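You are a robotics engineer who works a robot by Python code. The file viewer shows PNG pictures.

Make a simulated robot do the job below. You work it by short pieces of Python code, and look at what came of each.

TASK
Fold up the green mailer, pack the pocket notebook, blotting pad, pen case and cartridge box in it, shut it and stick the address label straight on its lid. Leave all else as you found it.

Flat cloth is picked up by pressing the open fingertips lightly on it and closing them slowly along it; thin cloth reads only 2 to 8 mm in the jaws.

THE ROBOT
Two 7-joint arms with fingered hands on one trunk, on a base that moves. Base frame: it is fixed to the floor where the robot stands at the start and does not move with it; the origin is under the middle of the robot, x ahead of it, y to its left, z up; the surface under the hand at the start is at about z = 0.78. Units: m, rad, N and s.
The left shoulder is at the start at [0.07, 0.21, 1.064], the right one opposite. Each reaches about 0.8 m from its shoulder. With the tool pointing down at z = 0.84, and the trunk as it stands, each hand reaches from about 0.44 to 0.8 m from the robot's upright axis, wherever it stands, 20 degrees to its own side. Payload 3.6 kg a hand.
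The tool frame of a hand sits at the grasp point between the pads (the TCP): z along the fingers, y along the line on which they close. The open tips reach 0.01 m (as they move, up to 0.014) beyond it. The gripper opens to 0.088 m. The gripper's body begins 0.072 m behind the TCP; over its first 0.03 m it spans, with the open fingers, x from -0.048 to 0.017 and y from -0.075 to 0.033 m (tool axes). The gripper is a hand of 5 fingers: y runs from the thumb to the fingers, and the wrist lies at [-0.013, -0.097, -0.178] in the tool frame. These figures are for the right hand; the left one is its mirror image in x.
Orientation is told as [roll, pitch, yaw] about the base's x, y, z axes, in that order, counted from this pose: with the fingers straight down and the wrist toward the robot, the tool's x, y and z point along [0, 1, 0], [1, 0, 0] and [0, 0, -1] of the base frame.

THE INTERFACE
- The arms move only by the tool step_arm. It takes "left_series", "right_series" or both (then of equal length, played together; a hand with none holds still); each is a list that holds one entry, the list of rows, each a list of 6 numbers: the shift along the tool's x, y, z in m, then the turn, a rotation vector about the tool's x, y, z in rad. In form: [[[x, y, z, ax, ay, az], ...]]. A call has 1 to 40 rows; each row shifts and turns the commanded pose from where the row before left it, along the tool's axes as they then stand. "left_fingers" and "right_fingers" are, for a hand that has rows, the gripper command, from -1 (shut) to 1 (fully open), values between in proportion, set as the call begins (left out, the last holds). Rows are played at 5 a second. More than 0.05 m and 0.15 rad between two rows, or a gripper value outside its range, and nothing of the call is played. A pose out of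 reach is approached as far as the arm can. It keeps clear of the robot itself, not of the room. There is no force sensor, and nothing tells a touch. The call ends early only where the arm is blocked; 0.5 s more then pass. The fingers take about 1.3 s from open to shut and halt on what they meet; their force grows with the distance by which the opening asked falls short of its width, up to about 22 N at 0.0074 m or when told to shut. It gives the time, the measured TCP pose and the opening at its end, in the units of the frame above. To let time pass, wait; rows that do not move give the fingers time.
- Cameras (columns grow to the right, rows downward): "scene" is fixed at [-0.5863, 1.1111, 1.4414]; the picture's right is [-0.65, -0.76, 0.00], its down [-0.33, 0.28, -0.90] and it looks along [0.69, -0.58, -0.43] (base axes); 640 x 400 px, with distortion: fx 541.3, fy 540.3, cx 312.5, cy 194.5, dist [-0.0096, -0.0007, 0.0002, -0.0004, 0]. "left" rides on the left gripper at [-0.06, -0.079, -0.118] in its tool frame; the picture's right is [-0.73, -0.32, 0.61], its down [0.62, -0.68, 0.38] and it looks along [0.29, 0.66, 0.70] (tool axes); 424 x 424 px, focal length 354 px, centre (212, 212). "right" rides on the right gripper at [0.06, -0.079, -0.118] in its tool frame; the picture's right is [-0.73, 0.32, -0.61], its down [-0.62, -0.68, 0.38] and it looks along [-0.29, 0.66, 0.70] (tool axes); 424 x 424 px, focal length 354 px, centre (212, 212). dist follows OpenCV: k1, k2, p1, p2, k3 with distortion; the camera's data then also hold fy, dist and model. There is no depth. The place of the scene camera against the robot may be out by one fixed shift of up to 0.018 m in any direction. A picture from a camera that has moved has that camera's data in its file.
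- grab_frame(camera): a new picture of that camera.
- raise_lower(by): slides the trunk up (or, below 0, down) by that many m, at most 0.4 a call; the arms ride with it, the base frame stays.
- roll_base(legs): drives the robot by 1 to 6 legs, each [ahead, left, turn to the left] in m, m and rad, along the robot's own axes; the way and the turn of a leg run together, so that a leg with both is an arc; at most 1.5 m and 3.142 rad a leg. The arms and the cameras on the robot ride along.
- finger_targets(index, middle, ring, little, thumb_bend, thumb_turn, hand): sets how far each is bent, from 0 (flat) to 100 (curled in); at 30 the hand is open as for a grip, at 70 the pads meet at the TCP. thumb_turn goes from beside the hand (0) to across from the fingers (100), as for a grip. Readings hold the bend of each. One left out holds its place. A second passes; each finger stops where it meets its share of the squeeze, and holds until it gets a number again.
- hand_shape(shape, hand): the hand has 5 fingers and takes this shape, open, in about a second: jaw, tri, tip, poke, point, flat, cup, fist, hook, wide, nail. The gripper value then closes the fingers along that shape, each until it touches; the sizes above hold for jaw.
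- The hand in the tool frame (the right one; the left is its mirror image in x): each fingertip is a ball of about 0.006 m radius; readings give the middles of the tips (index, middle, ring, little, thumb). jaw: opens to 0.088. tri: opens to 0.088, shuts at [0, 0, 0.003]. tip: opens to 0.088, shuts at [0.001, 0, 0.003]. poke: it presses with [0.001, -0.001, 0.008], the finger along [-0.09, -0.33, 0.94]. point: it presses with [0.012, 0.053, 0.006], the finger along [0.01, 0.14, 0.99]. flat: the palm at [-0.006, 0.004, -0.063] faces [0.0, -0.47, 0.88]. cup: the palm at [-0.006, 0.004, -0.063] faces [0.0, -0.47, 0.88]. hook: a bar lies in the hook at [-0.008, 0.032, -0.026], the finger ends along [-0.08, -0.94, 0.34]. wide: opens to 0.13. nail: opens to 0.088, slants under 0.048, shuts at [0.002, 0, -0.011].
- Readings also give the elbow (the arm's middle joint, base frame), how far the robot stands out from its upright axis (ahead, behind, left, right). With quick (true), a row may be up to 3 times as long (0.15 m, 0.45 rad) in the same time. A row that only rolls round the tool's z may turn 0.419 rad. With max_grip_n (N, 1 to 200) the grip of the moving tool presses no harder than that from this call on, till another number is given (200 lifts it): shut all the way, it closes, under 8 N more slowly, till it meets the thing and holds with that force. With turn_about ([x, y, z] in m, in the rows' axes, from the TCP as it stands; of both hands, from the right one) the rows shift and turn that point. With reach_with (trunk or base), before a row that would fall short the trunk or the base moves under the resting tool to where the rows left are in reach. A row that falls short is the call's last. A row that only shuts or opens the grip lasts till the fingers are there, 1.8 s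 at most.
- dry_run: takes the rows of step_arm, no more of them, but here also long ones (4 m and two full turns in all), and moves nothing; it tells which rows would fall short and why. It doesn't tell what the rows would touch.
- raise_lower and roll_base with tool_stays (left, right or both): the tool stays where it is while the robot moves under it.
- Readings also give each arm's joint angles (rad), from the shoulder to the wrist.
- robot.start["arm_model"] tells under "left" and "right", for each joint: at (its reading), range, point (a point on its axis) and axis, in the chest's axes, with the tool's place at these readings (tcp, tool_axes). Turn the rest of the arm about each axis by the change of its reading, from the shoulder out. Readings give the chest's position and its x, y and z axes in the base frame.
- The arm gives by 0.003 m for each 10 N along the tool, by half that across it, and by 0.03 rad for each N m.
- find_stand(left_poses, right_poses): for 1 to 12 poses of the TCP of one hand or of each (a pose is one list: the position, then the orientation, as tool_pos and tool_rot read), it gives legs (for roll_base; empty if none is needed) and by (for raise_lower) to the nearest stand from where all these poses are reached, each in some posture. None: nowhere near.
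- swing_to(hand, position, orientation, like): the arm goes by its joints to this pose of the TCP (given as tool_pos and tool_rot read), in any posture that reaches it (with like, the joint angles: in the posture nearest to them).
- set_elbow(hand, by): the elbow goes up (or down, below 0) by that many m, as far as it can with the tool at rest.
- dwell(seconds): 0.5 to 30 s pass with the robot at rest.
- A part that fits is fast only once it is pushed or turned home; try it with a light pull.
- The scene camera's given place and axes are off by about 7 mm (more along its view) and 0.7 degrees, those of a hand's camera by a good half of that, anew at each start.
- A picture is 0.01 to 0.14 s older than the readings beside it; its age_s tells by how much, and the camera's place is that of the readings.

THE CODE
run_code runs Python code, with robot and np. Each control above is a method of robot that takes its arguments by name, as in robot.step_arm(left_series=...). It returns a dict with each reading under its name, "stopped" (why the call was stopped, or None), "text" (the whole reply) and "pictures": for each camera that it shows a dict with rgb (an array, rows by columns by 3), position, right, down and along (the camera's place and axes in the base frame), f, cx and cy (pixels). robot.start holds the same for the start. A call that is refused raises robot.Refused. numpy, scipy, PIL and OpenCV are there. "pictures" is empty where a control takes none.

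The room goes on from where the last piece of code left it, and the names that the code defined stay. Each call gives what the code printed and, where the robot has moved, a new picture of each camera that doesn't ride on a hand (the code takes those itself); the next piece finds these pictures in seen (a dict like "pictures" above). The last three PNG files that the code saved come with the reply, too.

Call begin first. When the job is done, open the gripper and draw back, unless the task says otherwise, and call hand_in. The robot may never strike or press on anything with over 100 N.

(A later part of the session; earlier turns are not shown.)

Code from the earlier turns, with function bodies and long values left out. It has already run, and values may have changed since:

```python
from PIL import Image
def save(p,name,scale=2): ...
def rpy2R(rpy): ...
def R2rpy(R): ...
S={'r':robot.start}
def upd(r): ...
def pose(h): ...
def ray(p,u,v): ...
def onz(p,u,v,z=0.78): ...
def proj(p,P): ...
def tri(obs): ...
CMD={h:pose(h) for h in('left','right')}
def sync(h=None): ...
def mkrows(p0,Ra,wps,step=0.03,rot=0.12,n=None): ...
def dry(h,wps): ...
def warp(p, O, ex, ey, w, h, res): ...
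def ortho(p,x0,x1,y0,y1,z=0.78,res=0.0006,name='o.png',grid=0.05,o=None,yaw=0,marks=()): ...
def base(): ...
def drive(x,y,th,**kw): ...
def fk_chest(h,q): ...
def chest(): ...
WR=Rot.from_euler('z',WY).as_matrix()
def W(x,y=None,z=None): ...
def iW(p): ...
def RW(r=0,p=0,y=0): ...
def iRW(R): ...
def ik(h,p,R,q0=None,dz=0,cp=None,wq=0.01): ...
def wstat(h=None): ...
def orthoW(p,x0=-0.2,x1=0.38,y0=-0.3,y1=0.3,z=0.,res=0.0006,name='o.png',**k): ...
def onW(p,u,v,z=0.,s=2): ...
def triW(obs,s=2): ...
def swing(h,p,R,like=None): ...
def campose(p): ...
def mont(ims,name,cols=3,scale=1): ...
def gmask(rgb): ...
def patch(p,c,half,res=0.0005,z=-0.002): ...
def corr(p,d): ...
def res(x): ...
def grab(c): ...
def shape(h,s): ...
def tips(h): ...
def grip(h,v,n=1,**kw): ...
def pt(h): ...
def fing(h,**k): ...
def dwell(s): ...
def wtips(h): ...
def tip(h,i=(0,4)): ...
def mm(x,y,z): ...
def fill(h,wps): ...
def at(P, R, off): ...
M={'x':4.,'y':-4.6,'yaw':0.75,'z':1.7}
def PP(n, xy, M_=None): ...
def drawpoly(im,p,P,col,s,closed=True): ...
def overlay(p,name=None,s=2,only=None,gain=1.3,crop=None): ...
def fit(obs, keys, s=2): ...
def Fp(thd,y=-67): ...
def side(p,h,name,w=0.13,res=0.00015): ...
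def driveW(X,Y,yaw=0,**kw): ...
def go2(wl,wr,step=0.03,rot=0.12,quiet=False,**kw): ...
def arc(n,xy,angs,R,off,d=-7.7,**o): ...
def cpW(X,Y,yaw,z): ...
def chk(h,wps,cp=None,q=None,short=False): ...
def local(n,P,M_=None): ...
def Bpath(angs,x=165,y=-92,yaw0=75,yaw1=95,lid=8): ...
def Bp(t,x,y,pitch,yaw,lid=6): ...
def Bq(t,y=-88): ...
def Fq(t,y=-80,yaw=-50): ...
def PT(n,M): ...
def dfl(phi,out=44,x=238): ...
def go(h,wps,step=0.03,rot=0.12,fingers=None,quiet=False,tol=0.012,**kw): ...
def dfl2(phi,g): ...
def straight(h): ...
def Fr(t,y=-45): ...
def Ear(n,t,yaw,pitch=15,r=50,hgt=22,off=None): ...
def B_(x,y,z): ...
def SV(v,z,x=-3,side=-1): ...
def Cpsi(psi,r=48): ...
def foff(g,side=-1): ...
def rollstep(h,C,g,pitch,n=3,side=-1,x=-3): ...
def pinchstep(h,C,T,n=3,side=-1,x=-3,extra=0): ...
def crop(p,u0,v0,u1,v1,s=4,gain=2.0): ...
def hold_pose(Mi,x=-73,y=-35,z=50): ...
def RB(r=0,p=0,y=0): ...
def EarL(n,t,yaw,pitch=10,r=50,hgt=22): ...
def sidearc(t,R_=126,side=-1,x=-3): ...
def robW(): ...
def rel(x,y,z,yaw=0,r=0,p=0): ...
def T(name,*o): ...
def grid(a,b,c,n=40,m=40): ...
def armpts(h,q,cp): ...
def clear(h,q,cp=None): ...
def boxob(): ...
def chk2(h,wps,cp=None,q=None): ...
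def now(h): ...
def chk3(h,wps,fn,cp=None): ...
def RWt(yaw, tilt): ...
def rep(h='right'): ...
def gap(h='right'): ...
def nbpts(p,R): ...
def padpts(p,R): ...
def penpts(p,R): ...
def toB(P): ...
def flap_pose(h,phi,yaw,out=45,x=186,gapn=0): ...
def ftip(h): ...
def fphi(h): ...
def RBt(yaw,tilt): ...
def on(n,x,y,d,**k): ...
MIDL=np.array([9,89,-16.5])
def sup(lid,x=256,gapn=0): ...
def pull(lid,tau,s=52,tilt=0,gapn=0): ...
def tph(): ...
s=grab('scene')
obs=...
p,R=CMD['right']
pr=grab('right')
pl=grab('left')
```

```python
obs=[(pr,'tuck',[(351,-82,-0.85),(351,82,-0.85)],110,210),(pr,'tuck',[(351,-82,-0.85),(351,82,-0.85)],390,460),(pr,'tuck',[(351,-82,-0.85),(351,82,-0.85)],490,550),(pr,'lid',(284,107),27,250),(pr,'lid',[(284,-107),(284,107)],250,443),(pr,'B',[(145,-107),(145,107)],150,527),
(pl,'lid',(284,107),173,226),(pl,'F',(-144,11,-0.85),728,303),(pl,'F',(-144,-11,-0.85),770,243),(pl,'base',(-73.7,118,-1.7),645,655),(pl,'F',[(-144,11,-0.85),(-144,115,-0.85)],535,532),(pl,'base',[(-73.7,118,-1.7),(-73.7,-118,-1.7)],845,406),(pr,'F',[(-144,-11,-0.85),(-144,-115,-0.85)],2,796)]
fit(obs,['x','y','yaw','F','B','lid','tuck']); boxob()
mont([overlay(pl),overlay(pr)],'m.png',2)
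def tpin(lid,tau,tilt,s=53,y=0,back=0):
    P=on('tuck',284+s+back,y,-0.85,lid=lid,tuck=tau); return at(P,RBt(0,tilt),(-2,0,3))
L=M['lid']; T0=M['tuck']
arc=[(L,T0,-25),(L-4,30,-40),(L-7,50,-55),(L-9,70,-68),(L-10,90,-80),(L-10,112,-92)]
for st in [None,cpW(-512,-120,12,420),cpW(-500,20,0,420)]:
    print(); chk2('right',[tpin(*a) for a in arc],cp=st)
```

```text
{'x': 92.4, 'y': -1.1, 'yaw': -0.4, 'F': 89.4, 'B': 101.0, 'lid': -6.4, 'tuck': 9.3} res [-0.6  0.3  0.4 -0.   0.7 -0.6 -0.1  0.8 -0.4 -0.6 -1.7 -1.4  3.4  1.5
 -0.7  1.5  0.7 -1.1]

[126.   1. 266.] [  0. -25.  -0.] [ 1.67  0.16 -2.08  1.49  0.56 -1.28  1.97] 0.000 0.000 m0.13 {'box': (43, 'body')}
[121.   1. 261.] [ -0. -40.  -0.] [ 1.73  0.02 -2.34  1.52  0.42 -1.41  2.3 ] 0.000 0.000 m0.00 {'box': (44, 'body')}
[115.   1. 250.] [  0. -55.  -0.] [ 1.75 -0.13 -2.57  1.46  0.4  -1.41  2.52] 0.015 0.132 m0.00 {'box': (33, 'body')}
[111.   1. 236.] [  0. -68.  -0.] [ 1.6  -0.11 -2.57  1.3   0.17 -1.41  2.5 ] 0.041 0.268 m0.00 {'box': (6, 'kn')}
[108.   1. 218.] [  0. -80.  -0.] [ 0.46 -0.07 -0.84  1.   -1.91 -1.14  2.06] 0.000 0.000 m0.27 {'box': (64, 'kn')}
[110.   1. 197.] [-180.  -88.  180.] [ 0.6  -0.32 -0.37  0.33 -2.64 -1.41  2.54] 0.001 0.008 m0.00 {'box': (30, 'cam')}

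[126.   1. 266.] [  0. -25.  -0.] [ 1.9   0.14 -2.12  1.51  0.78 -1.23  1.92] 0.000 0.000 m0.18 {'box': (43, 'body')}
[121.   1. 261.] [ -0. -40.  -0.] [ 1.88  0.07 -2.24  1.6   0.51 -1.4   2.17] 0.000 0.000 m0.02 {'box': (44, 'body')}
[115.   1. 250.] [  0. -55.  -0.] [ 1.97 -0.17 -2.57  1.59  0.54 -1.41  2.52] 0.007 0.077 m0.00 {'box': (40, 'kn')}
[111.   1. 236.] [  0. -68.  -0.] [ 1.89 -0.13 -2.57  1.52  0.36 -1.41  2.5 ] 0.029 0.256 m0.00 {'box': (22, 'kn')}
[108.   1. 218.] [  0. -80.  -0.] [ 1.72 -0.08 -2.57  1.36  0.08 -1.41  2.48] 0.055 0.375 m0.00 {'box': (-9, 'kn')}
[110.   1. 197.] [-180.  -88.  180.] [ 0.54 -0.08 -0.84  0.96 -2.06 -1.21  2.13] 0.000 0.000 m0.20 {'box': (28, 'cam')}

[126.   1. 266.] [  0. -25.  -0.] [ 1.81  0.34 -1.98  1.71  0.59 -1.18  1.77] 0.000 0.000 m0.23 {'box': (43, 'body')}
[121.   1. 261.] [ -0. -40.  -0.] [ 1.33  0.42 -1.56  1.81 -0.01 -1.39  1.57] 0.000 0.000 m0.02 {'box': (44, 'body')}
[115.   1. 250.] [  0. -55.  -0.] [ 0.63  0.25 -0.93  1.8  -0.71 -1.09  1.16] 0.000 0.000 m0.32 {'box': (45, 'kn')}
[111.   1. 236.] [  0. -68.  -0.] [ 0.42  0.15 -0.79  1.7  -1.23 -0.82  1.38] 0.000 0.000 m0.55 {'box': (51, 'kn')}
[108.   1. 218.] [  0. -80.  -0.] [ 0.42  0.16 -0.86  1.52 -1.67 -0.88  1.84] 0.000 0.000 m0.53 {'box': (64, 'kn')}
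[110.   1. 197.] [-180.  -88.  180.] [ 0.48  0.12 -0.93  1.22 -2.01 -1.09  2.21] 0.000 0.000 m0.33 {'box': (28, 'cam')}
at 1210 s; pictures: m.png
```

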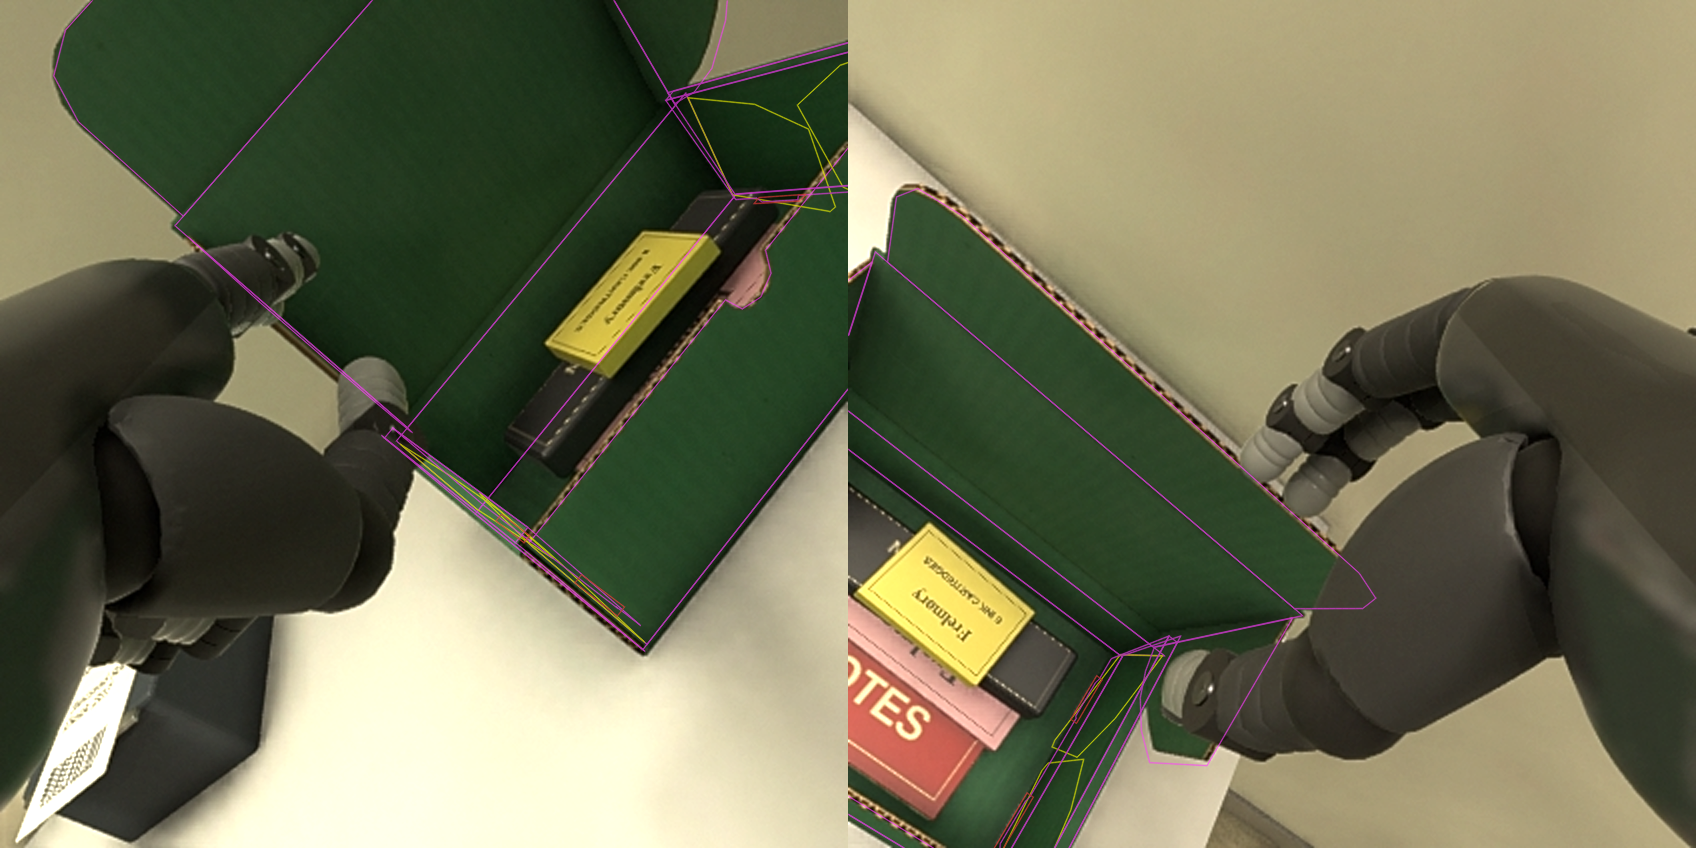

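```python
M['B']=92; fit(obs,['x','y','yaw','F','lid','tuck','z']); Mz=M['z']
M['z']=1.7; fit(obs,['x','y','yaw','F','lid','tuck']); boxob()
go('right',[(mm(*B_(0,0,320)),RBt(0,-20))],quiet=True)
go('left',[(mm(-30,260,150),RWt(-20,-10))],quiet=True)
driveW(-490,110,0,tool_stays='both'); sync()
cz=iW(chest()[0])[2]*1000; upd(robot.raise_lower(by=(430-cz)/1000,tool_stays='both')); sync(); wstat()
L=M['lid']; T0=M['tuck']
arc=[(L,T0,-25),(L-2,30,-40),(L-4,50,-55),(L-5,70,-68),(L-5,90,-80),(L-5,112,-92)]
wps=[tpin(L,T0,-25,back=40)]+[tpin(*a) for a in arc]
chk2('right',wps)
def dry(h,wps,step=0.03,rot=0.12):
    rows=mkrows(*CMD[h],fill(h,wps),step,rot); print(len(rows)); r=robot.dry_run(**{h+'_series':[rows[:40]]}); print(r['text'][:700])
dry('right',wps)
```

```text
{'x': 88.6, 'y': -1.0, 'yaw': -0.8, 'F': 91.5, 'lid': 6.3, 'tuck': 5.2, 'z': 2.8} res [-1.3  0.5  0.9 -0.   0.4 -0.  -6.9 -0.4 -1.9 -0.7 -2.1 -1.3  2.8  2.8
  1.4  0.5 -1.8 -2.2]
{'x': 89.4, 'y': -1.2, 'yaw': -0.7, 'F': 91.6, 'lid': 6.3, 'tuck': 5.2} res [-1.2  0.4  0.8  0.5  0.9 -0.2 -7.2  0.8 -1.  -0.6 -1.4 -1.3  3.7  3.3
  1.4  1.2 -1.9 -1.4]
base [-0.0828 -0.0957  0.249 ] None
robot W [-494.  113.] -0.458366236104659
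left W [-29.1 258.3 153.2] [ -0.2 -10.3 -20.2] err [0. 0. 0.] [0. 0. 0.] q [1.524, 1.031, -1.99, 2.292, 0.367, -0.918, 1.41] w 0.0423
right W [ 90.9  -4.6 321.9] [  0.2 -20.3  -1.1] err [0. 0. 0.] [0. 0. 0.] q [2.164, 0.602, -2.208, 2.019, 0.782, -1.04, 1.77] w 0.0437
[117.   0. 306.] [ -0. -25.  -1.] [ 1.83  0.67 -1.9   1.94  0.57 -1.17  1.62] 0.000 0.000 m0.24 {}
[126.   0. 267.] [ -0. -25.  -1.] [ 1.65  0.67 -1.82  1.89  0.45 -1.17  1.6 ] 0.000 0.000 m0.24 {'box': (43, 'body')}
[111.   1. 258.] [  0. -40.  -1.] [ 0.91  0.66 -1.12  2.01 -0.15 -1.26  1.26] 0.000 0.000 m0.15 {'box': (47, 'kn')}
[103.   1. 247.] [  0. -55.  -1.] [ 0.45  0.48 -0.77  2.   -0.66 -0.97  1.16] 0.000 0.000 m0.44 {'box': (52, 'kn')}
[ 98.   1. 231.] [ -0. -68.  -1.] [ 0.22  0.33 -0.6   1.88 -1.21 -0.67  1.43] 0.000 0.000 m0.63 {'box': (63, 'kn')}
[ 95.   1. 212.] [ -0. -80.  -1.] [ 0.27  0.38 -0.74  1.69 -1.71 -0.82  1.97] 0.000 0.000 m0.60 {}
[100.   1. 191.] [-180.  -88.  179.] [ 0.35  0.34 -0.84  1.39 -2.04 -1.06  2.32] 0.000 0.000 m0.35 {'box': (29, 'cam')}
16
every row is in reach
right fingertips at the last pose, as now bent (base frame): [[0.52, -0.047, 0.998], [0.523, -0.06, 0.998], [0.479, -0.086, 0.962], [0.477, -0.097, 0.961], [0.524, -0.053, 0.942]]
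at 1222 s; pictures: scene
```

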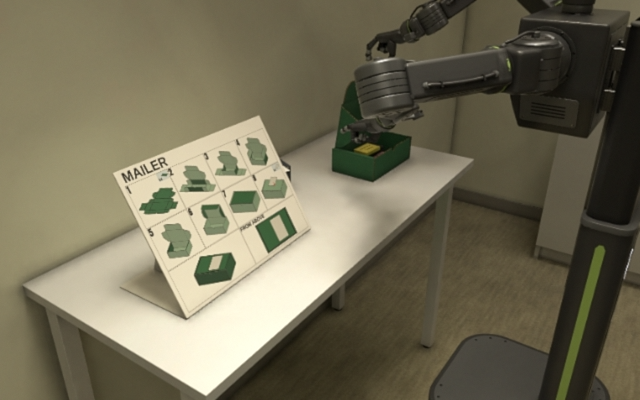

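```python
wl=[(mm(20,270,135),RWt(-65,-28))]; chk2('left',wl); go('left',wl,quiet=True)
go('right',[tpin(L,T0,-22,back=40),tpin(L,T0,-22)],step=0.012,quiet=True); print(np.round([local('tuck',t*1000) for t in wtips('right')[[0,1,4]]],1))
ims=[overlay(grab('left'))]
grip('right',-1,max_grip_n=10); rep(); ims.append(overlay(grab('right')))
for a in [(L-1,18,-35),(L-2,32,-45),(L-3,46,-55)]:
    go('right',[tpin(*a)],step=0.004,rot=0.04,quiet=True); M.update(lid=a[0],tuck=a[1]); wstat('right')
ims+=[overlay(grab('left')),overlay(grab('right'))]; mont(ims,'m.png',2,0.8)
```

```text
[ 20. 270. 135.] [ -0. -28. -65.] [ 0.97  1.08 -1.38  1.72 -0.73  0.46  1.79] 0.000 0.000 m0.80 {}
[[338.7   8.3 -27.3]
 [338.6  -5.2 -28.3]
 [330.    1.8  26.9]]
w 0.0 [68.0, 71.0, 98.0, 99.0, 70.0, 100.0] tipsW z [261.3 263.9 307.8 312.8 258.6] tool [[3.7, 4.4], [4.2, 1.8], [-8.2, 2.6]]
right W [116.1   1.2 262.1] [ -0.3 -34.5  -0.8] err [-1.5  0.8 -1.2] [-0.2  0.5 -0.3] q [1.876, 0.585, -2.187, 1.991, 0.243, -1.204, 1.997] w 0.0
right W [107.1  -0.3 257.1] [ -0.2 -44.9  -0.7] err [-2.2 -0.9  0.1] [-0.2  0.1 -0.2] q [1.768, 0.6, -2.189, 2.04, -0.035, -1.368, 2.077] w 0.0
right W [100.7   2.4 250.3] [ -0.2 -54.7  -0.6] err [-2.   1.7  1.7] [-0.1  0.3 -0.1] q [1.353, 0.7, -1.85, 2.018, -0.426, -1.417, 1.873] w 0.0
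at 1232 s; pictures: scene, m.png
```

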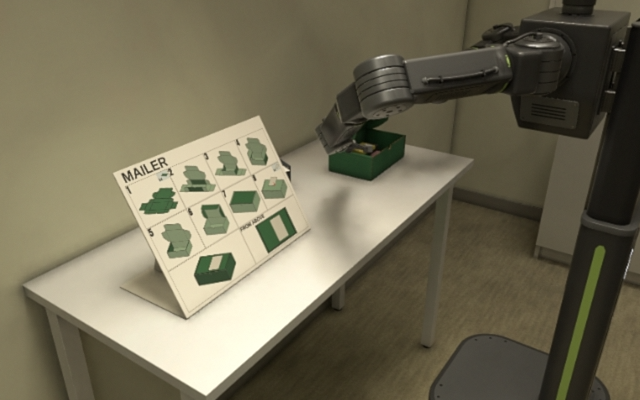

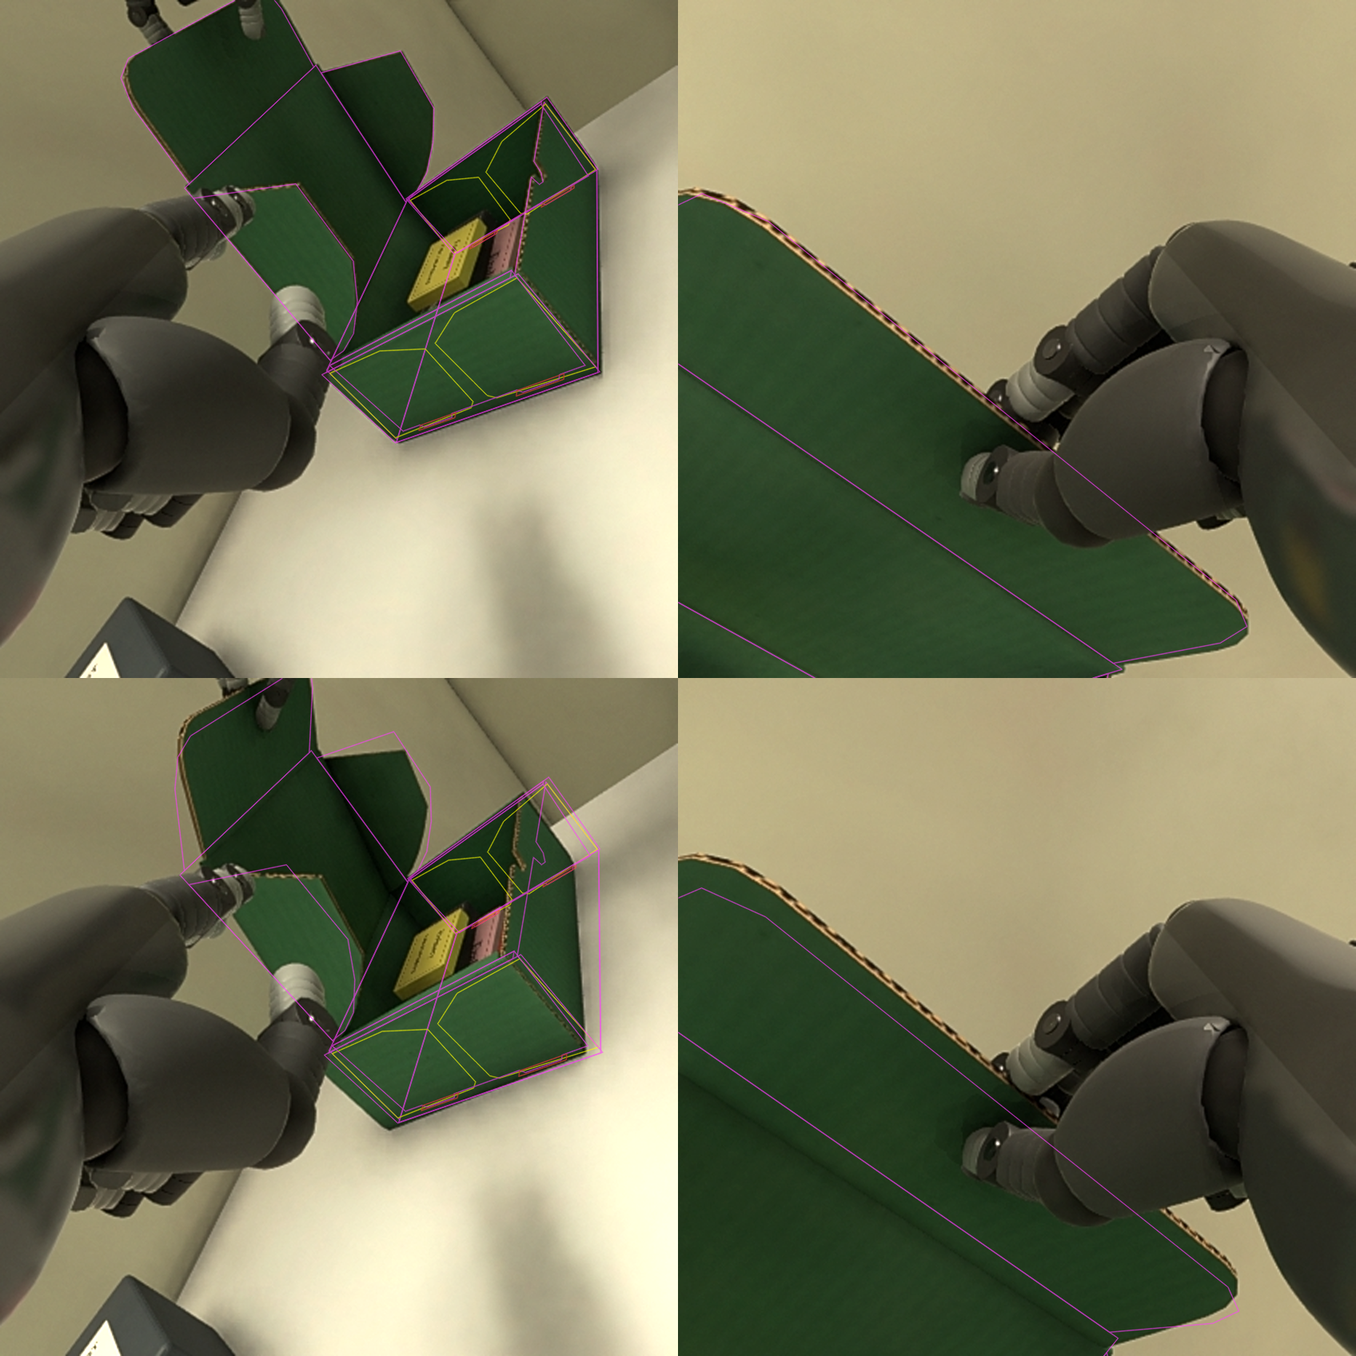

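```python
pl=grab('left'); pr=grab('right'); save(pl,'l0.png'); wstat()
cp=cpW(-290,135,0,430)
Mk=dict(M); M.update(x=286,y=0,yaw=0,B=91); boxob()
chk2('right',[tpin(20,30,-55),tpin(10,60,-68),tpin(5,90,-80),tpin(5,112,-92)],cp=cp)
chk2('left',[(mm(170,280,170),RWt(-50,-20)),(mm(120,300,220),RWt(-30,-20))],cp=cp)
M.update(Mk)
```

```text
left W [ 18.7 270.1 134.4] [ -0.2 -27.9 -64.8] err [-1.3  0.1 -0.6] [0.  0.2 0.1] q [1.574, 1.014, -2.183, 1.731, 0.257, 0.361, 1.018] w 0.0416
right W [100.7   2.4 250.3] [ -0.2 -54.7  -0.6] err [-2.   1.7  1.7] [-0.1  0.3 -0.1] q [1.353, 0.7, -1.85, 2.018, -0.426, -1.417, 1.873] w 0.0
[264.   2. 240.] [  0. -55.  -0.] [ 0.43  0.67 -0.87  2.15 -0.67 -1.06  1.29] 0.000 0.000 m0.35 {}
[278.   2. 230.] [  0. -68.  -0.] [ 0.13  0.37 -0.53  1.97 -1.19 -0.63  1.41] 0.000 0.000 m0.54 {'box': (60, 'kn')}
[286.   2. 209.] [  0. -80.  -0.] [ 0.23  0.44 -0.71  1.73 -1.72 -0.8   2.01] 0.000 0.000 m0.61 {'box': (57, 'kn')}
[292.   2. 189.] [ 180.  -88. -180.] [ 0.32  0.4  -0.82  1.44 -2.04 -1.06  2.35] 0.000 0.000 m0.36 {'box': (31, 'cam')}
[170. 280. 170.] [ -0. -20. -50.] [ 0.82  1.19 -1.16  2.15  1.09 -0.47  0.12] 0.000 0.000 m0.36 {'board': (49, 'fore')}
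[120. 300. 220.] [  0. -20. -30.] [ 1.05  1.39 -1.37  2.51  0.48 -0.72  1.01] 0.004 0.016 m0.00 {}
at 1232 s; pictures: l0.png
```

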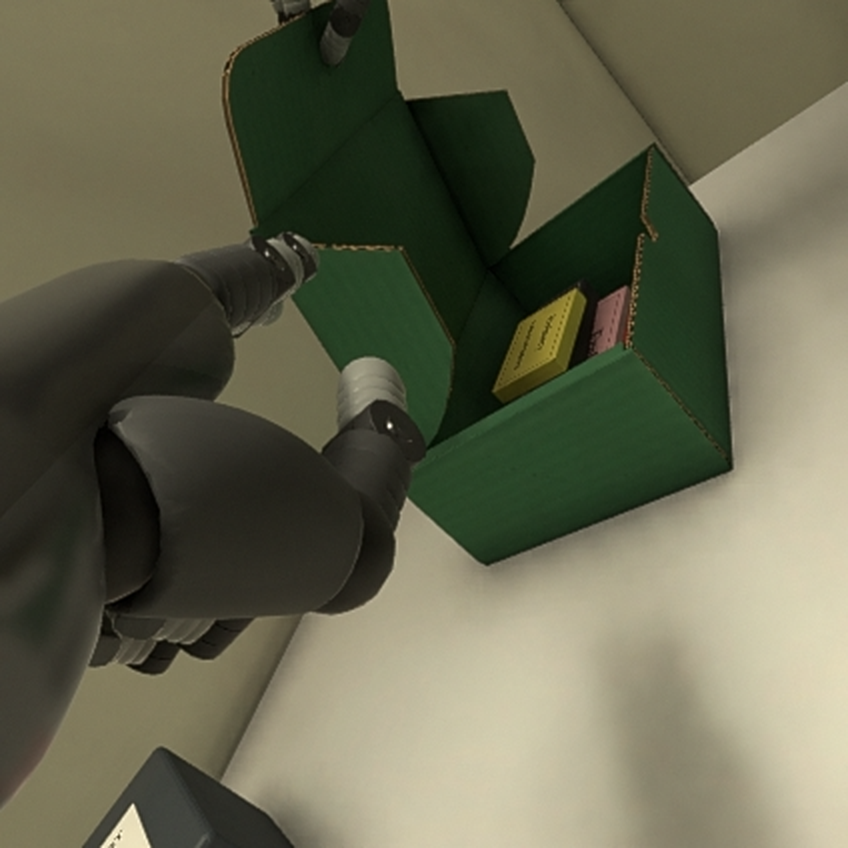

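```python
obs=[(pl,'base',(-73.7,118,-1.7),732,468),(pl,'base',(73.7,118,-1.7),487,565),(pl,'base',(-73.7,-118,-1.7),718,231),(pl,'F',(-144,-115.5,-0.85),654,145),(pl,'dL',(255,171,-0.85),402,248),(pl,'dL',(204,171,-0.85),454,345),(pl,'dR',(255,-171),506,91),(pl,'dR',(204,-171),534,161),(pl,'lid',(284,-107),403,94),(pl,'tuck',[(284,102,-0.85),(331,102,-0.85)],227,95),(pl,'tuck',[(284,-102),(331,-102)],387,3)]
fit(obs,['x','y','yaw','F','lid','tuck','dL','dR']); boxob(); print(np.round([local('tuck',t*1000) for t in wtips('right')[[0,1,4]]],1))
print(iW(S['r']['right_elbow'])*1000)
upd(robot.set_elbow(hand='right',by=-0.10)); print(iW(S['r']['right_elbow'])*1000)
go('left',[(mm(-30,255,175),RWt(-50,-20))],quiet=True); wstat(); overlay(grab('left'),'l0.png');
```

```text
{'x': 106.8, 'y': -4.3, 'yaw': 2.5, 'F': 89.1, 'lid': 14.6, 'tuck': 25.1, 'dL': 87.9, 'dR': 80.7} res [ 0.2 -0.8 -1.7 -0.3 -0.1 -0.3  0.3  0.4 -0.  -0.3  1.1  0.8 -0.2 -0.9
  1.   0.7 -2.3 -0.7  0.6 -0.9]
[[335.9  13.7  -6.9]
 [337.9   0.7  -7.6]
 [335.2   6.9   4.3]]
[-180.4441 -273.1043  365.8   ]
[-228.4416 -272.7941  269.5   ]
left W [-32.2 253.6 174.3] [ -0.1 -19.8 -49.7] err [-2.2 -1.4 -0.7] [0.1 0.2 0.2] q [1.829, 1.121, -2.318, 2.189, 0.326, -0.211, 1.136] w 0.042
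right W [100.7   1.5 249. ] [ -0.1 -54.7  -0.7] err [-2.   0.8  0.4] [-0.1  0.3 -0.1] q [0.848, 0.693, -1.257, 2.018, -0.574, -1.222, 1.511] w 0.0
at 1235 s; pictures: scene, l0.png
```

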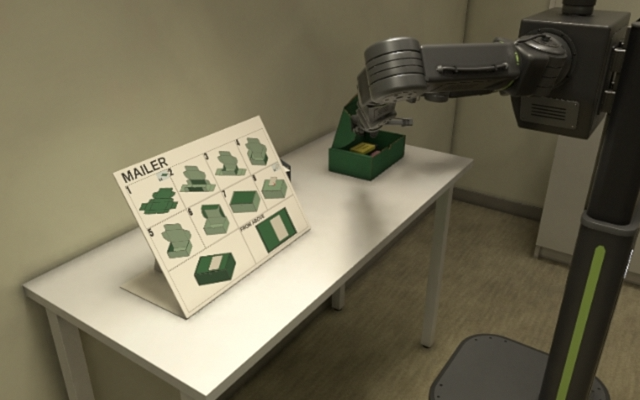

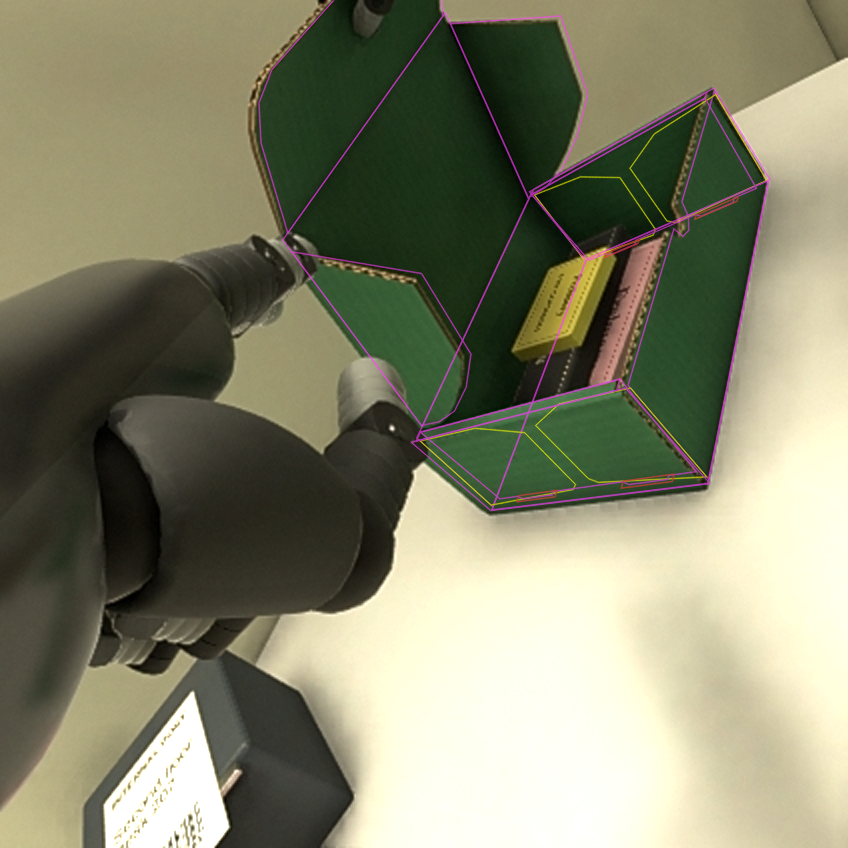

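```python
X,Y,a=robW(); driveW(X,160,0,tool_stays='both'); sync()
for d in (80,70):
    upd(robot.roll_base(legs=[[d/1000,0,0]])); sync(); print(robW(),S['r']['stopped']); M['x']+=d
    pl=grab('left'); overlay(pl,'l%d.png'%d)
wstat(); boxob(); now('left'); now('right')
```

```text
base [-0.0924 -0.0475  0.257 ] None
robot W [-491.  162.] 0.0
(np.float64(-411.98443930717406), np.float64(158.73153993064352), np.float64(-0.17188733853924712)) None
(np.float64(-343.7956911618955), np.float64(159.31858880405204), np.float64(0.05729577951308237)) None
left W [118.3 253.4 174. ] [ -0.1 -19.6 -50.1] err [0. 0. 0.] [0. 0. 0.] q [1.691, 1.0, -2.155, 2.199, 0.295, -0.349, 1.208] w 0.0418
right W [250.    1.7 252.2] [ -0.3 -54.9  -0.1] err [0. 0. 0.] [0. 0. 0.] q [0.815, 0.846, -1.206, 2.066, -0.555, -1.129, 1.559] w 0.0
left clear {}
right clear {'box': (45, 'body')}
at 1240 s; pictures: scene, l80.png, l70.png
```

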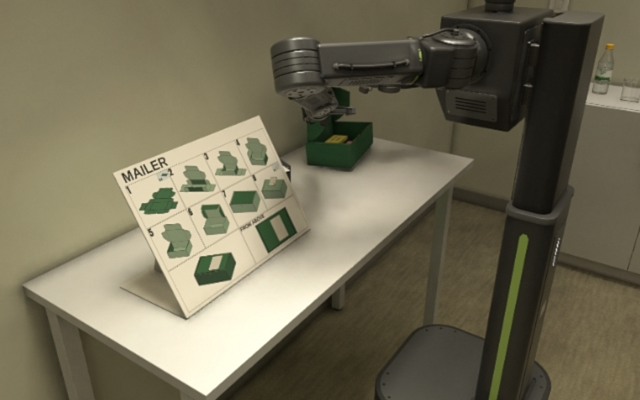

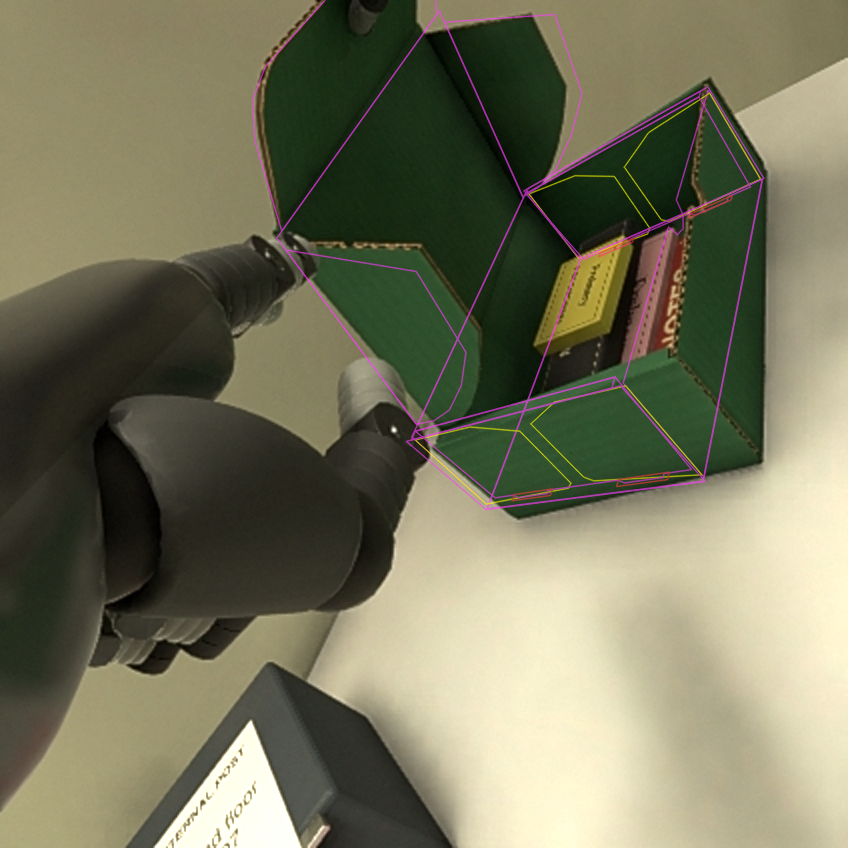

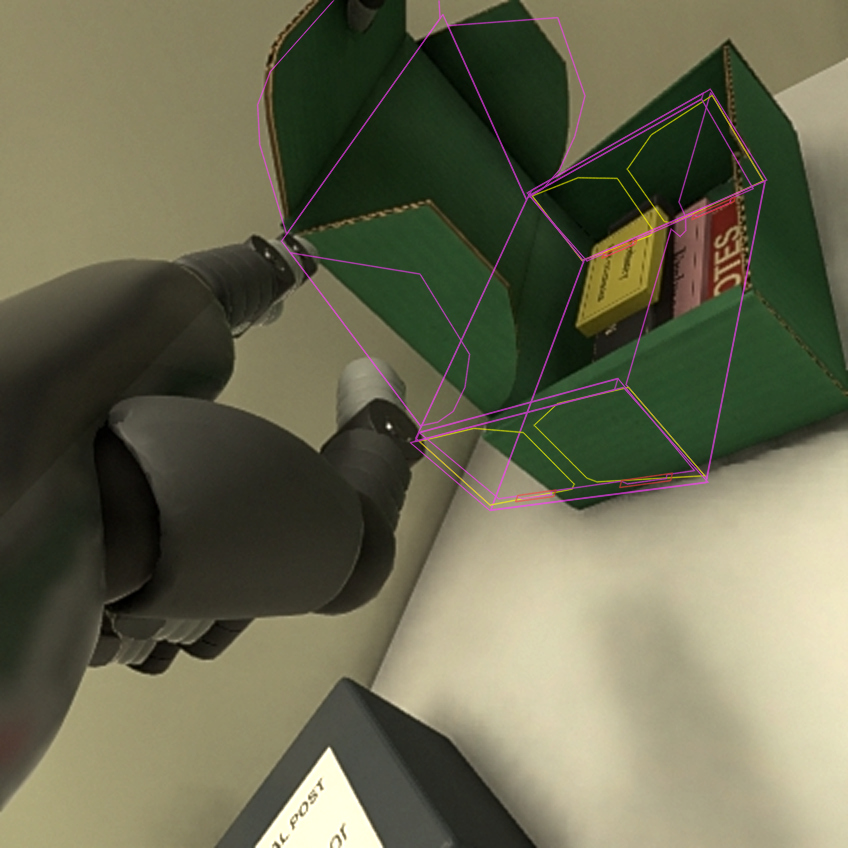

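```python
obs=[(pl,'base',(73.7,118,-1.7),580,510),(pl,'base',[(73.7,118,-1.7),(-73.7,118,-1.7)],845,397),(pl,'base',(-73.7,-118,-1.7),796,131),(pl,'F',(-144,-115.5,-0.85),729,42),(pl,'F',(-144,115.5,-0.85),750,289),(pl,'dL',(255,171,-0.85),431,203),(pl,'dL',(204,171,-0.85),509,286),(pl,'dR',(204,-171),565,62),(pl,'lid',(284,-107),409,36),(pl,'tuck',[(284,102,-0.85),(331,102,-0.85)],272,110),(pl,'tuck',[(284,102,-0.85),(331,102,-0.85)],286,225),(pl,'tuck',[(284,-102),(331,-102)],405,3)]
fit(obs,['x','y','yaw','pitch','z','B','lid','tuck','dL','dR']); boxob(); print(np.round([local('tuck',t*1000) for t in wtips('right')[[0,1,4]]],1))
overlay(pl,'l0.png'); pr=grab('right'); overlay(pr,'r0.png'); s=grab('scene'); Image.fromarray(crop(s,280,60,400,180,6,1.4)).save('s0.png')
```

```text
{'x': 211.6, 'y': -13.1, 'yaw': 13.0, 'pitch': 6.2, 'z': 8.3, 'B': 91.1, 'lid': 4.2, 'tuck': 46.5, 'dL': 89.2, 'dR': 66.6} res [-1.4 -0.7 -2.5  0.7 -0.3 -0.2  0.3 -0.7 -1.9 -0.6 -0.8  0.9  0.8 -0.1
  0.2 -0.4  1.   0.2 -0.7 -0.6]
[[335.8  12.2  -4.3]
 [339.1  -3.2  -5.4]
 [337.    6.2   4.7]]
at 1240 s; pictures: l0.png, r0.png, s0.png
```

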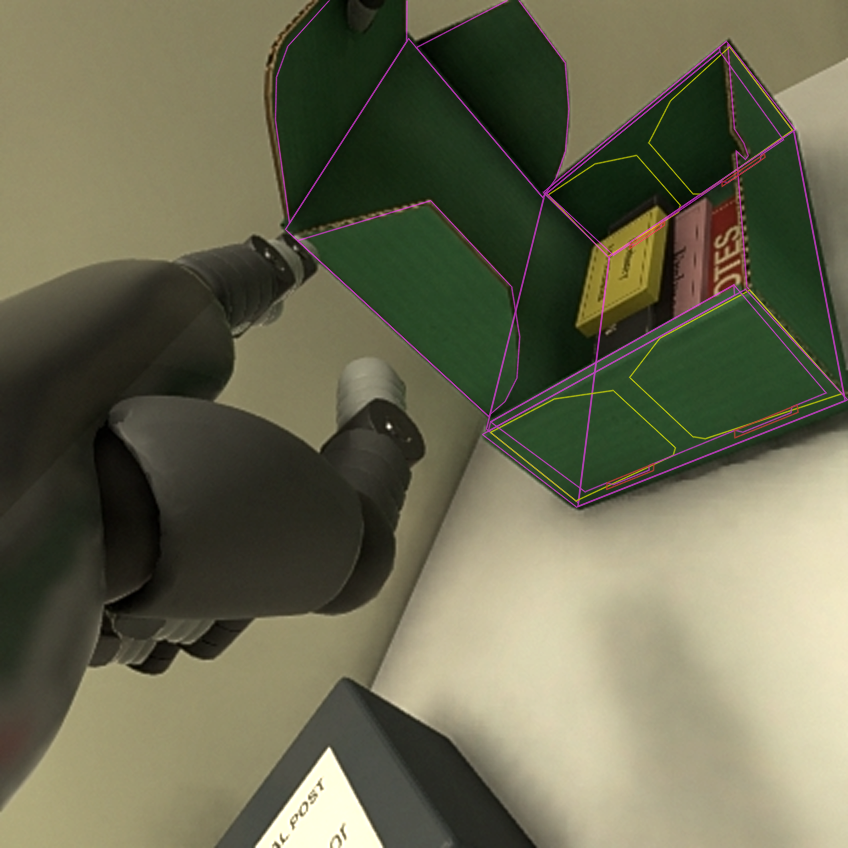

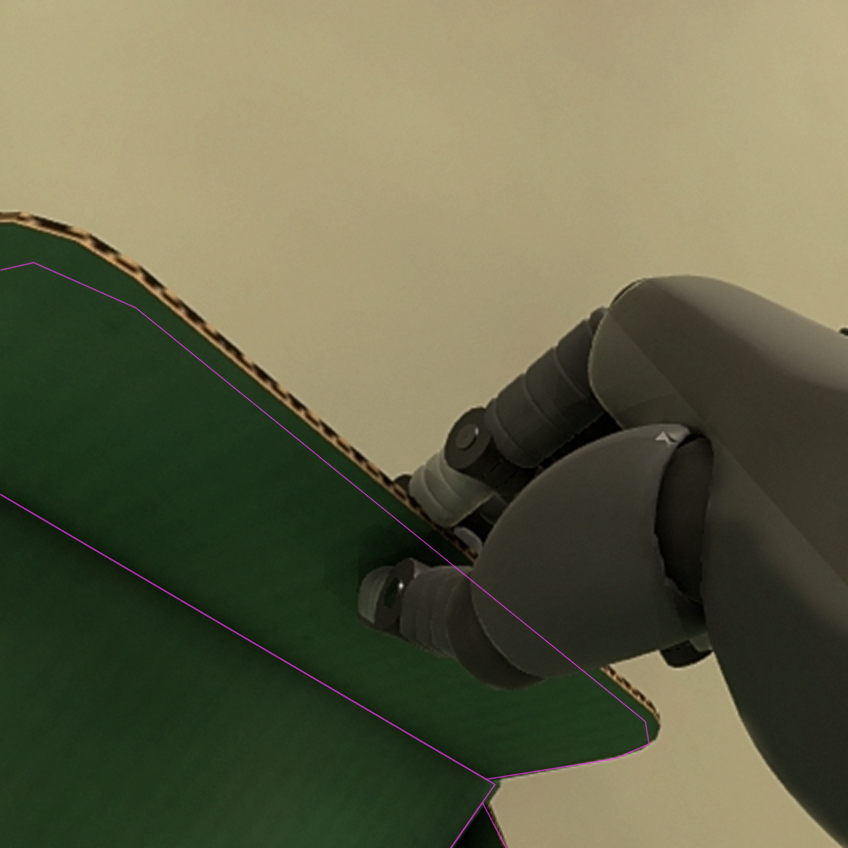

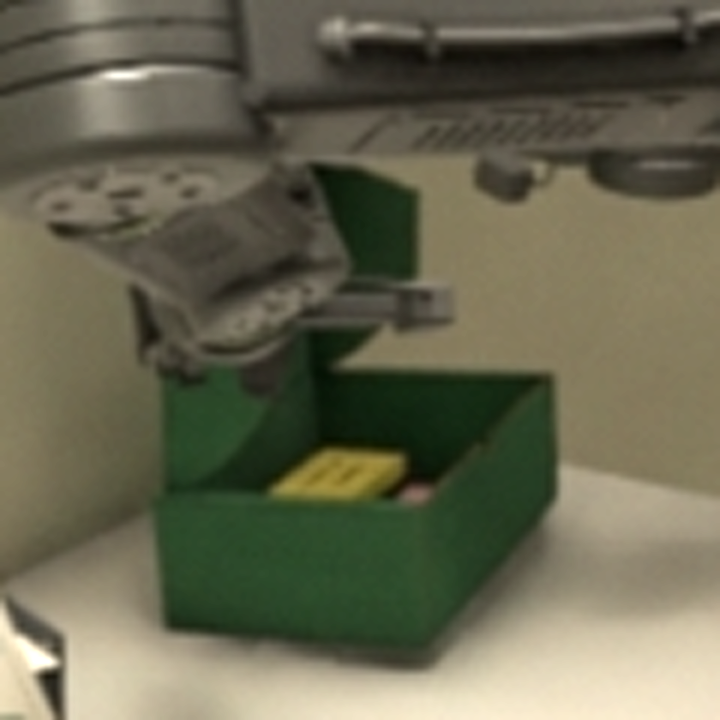

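```python
e0=PP('base',(73.7,0,-1.7)); M.update(pitch=0,z=1.7); e1=PP('base',(73.7,0,-1.7)); M['x']+=e0[0]-e1[0]; M['y']+=e0[1]-e1[1]
def tpw(lid,tau,tilt,yawW,back=0,y=6):
    P=on('tuck',284+53+back,y,-0.85,lid=lid,tuck=tau); return at(P,RWt(yawW,tilt),(-2,0,3))
go('right',[tpw(5,38,-50,4),tpw(5,22,-35,8)],step=0.004,rot=0.04,quiet=True); wstat('right')
grip('right',0,n=4,max_grip_n=200)
go('right',[tpw(5,18,-30,8,back=45)],step=0.01,quiet=True); M.update(lid=5,tuck=15)
p,R=CMD['right']; go('right',[(p+WR@np.array([-0.09,-0.02,0.0]),R)],quiet=True)
pl=grab('left'); overlay(pl,'l0.png'); pr=grab('right'); overlay(pr,'r0.png'); wstat()
```

```text
right W [238.7   0.3 262.2] [ -0. -35.   8.] err [ 0.2 -1.2 -0.3] [-0.  0. -0.] q [1.018, 0.953, -1.187, 2.138, 0.124, -1.04, 1.258] w 0.0
left W [118.6 253.3 173.2] [ -0.2 -19.6 -50.1] err [ 0.3 -0.1 -0.8] [-0.1  0.1 -0. ] q [1.691, 1.0, -2.155, 2.199, 0.295, -0.349, 1.208] w 0.0419
right W [139.  -21.4 306.2] [  0.2 -29.9   8. ] err [4.9 0.4 0.9] [0.1 0.1 0. ] q [1.079, 1.19, -1.117, 2.517, 0.374, -1.234, 1.262] w 0.0442
at 1249 s; pictures: scene, l0.png, r0.png
```

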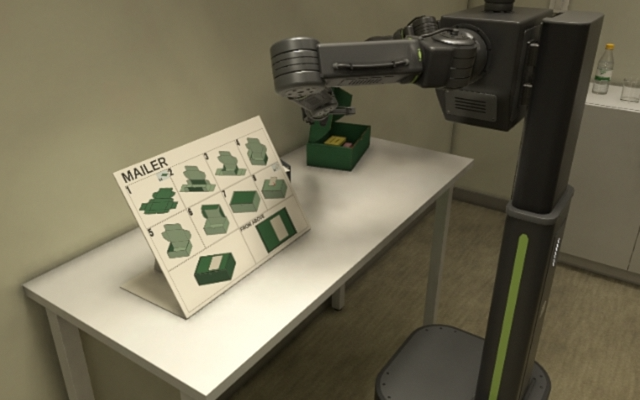

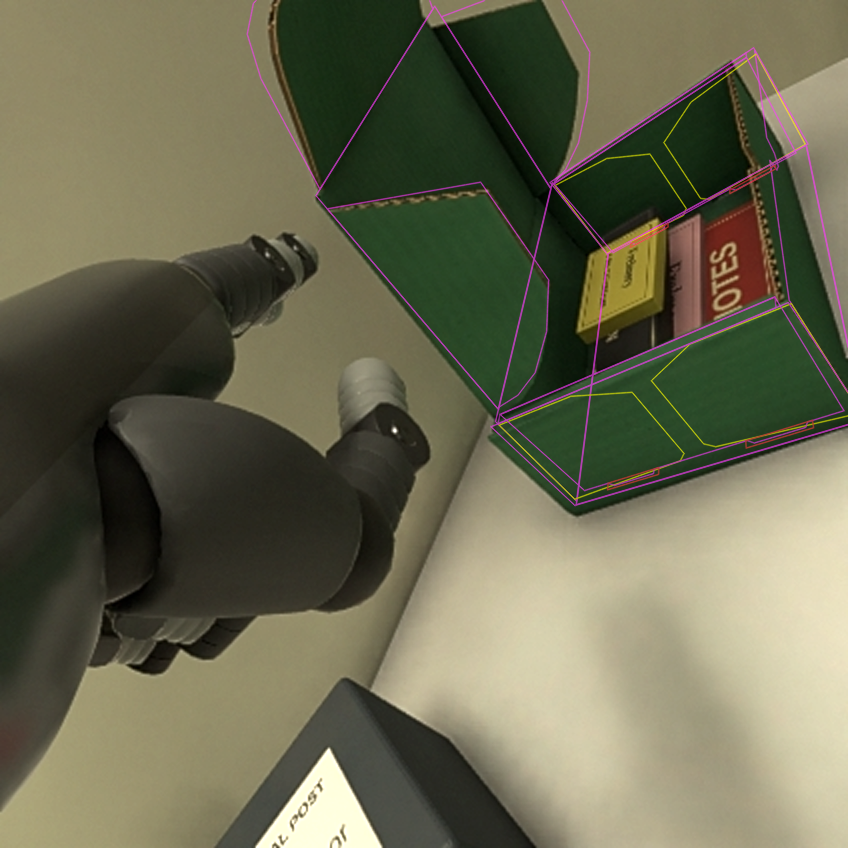

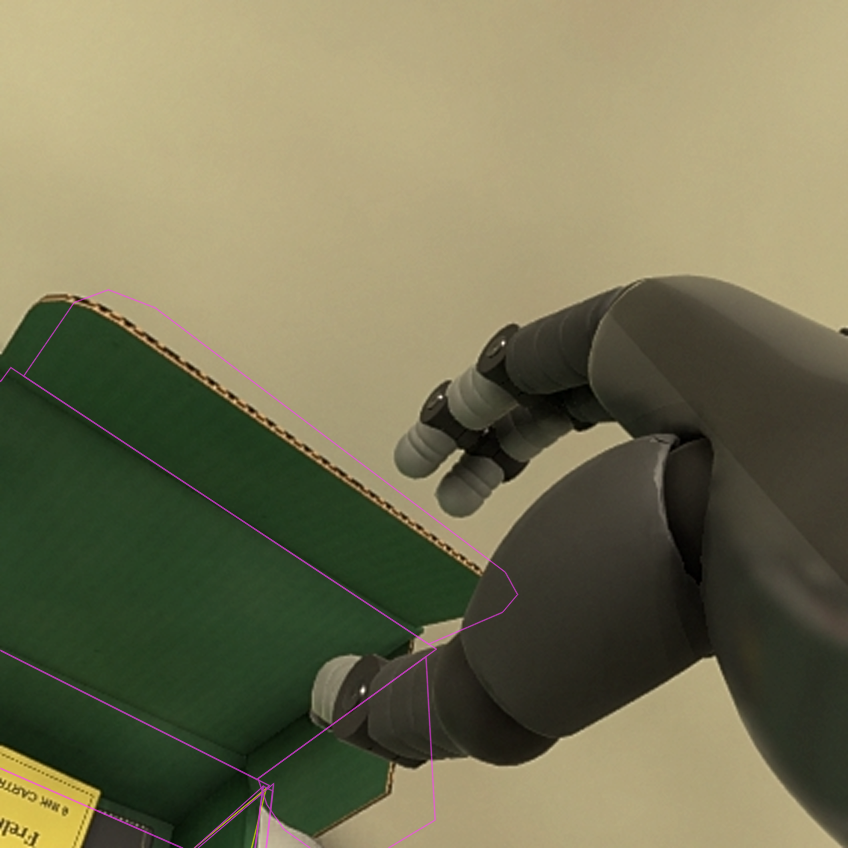

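```python
obs=[(pl,'base',(73.7,118,-1.7),577,516),(pl,'base',[(73.7,118,-1.7),(-73.7,118,-1.7)],845,432),(pl,'F',(-144,-115.5,-0.85),733,62),(pl,'F',(-144,115.5,-0.85),781,304),(pl,'dL',(255,171,-0.85),487,191),(pl,'dR',(204,-171),578,73),(pl,'lid',(284,-107),424,17),(pl,'tuck',[(284,102,-0.85),(331,102,-0.85)],280,60),
(pr,'tuck',[(351,-82,-0.85),(351,82,-0.85)],100,312),(pr,'tuck',[(351,-82,-0.85),(351,82,-0.85)],480,572),(pr,'lid',(284,-107),424,630),(pr,'dR',(255,-171,-0.85),390,794),(pr,'B',(145,-107),247,755)]
fit(obs,['x','y','yaw','lid','tuck','dL','dR']); boxob()
def lp(P,yaw=-15,tilt=-10): return at(P,RWt(yaw,tilt),MIDL)
P0=B_(-74-6,70,40); print(P0)
wl=[lp(P0+[-35,60,70],-30,-15),lp(P0+[-22,0,5]),lp(P0+[-8,0,0]),lp([208,P0[1]+5,40])]; chk2('left',wl)
wr=[(mm(170,-130,260),RWt(20,-25))]; chk2('right',wr)
```

```text
{'x': 217.3, 'y': -7.9, 'yaw': 15.7, 'lid': 7.1, 'tuck': 24.2, 'dL': 89.3, 'dR': 84.4} res [-2.9  1.   1.3  0.6  1.   2.4 -1.4 -0.5 -0.2  1.4  2.1  0.   0.8  2.1
 -0.3  2.1 -0.   1.1  0.6  0.2  0.9 -0.6]
[121.3685  37.8019  40.    ]
[ 11. 131.  71.] [  0. -15. -30.] [ 0.14  0.43 -1.06  2.24 -0.21 -1.19  0.69] 0.000 0.000 m0.22 {}
[15. 51. 13.] [  0. -10. -15.] [-0.13 -0.1  -0.9   1.83 -0.63 -1.13  0.63] 0.000 0.000 m0.28 {'box': (64, 'kn')}
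[29. 51.  8.] [  0. -10. -15.] [-0.07 -0.09 -0.9   1.79 -0.59 -1.13  0.66] 0.000 0.000 m0.28 {'box': (50, 'kn')}
[124.  56.   8.] [  0. -10. -15.] [ 0.32 -0.01 -0.98  1.56 -0.31 -1.14  0.82] 0.000 0.000 m0.27 {'box': (-15, 'body')}
[ 170. -130.  260.] [ -0. -25.  20.] [ 0.58  1.47 -0.71  2.18  0.85 -0.53  0.67] 0.000 0.000 m0.34 {}
at 1249 s; pictures: none, as the robot has not moved
```

```python
go('right',[(mm(150,-130,280),RWt(15,-28))],quiet=True)
P0=B_(-74-6,65,48)
go('left',[lp(P0+[-20,130,110],-40,-18),lp(P0+[-25,50,55],-28,-14),lp(P0+[-20,0,5]),lp(P0+[-6,0,0])],quiet=True); wstat('left'); print(iW(S['r']['left_elbow'])*1000)
go('left',[lp([175,P0[1]+3,48])],step=0.006,quiet=True); wstat('left'); print(wtips('left')[1]*1000)
M.update(x=256,y=-12,yaw=3); pl=grab('left'); pr=grab('right'); mont([overlay(pl),overlay(pr)],'m.png',2)
```

```text
left W [34.5 45.6 16.4] [  0.2 -10.  -15.1] err [ 2.  -0.6  0.1] [ 0.2 -0.1 -0.1] q [0.314, 0.089, -1.262, 1.785, -0.377, -1.365, 1.054] w 0.042
[-169.3016  369.2608  137.2   ]
left W [91.  50.6 16.1] [  0.2 -10.  -15. ] err [ 0.2  1.4 -0.2] [ 0.2 -0.1  0. ] q [0.4, 0.07, -1.175, 1.663, -0.276, -1.269, 1.0] w 0.0418
[174.235   35.1965  48.008 ]
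at 1257 s; pictures: scene, m.png
```

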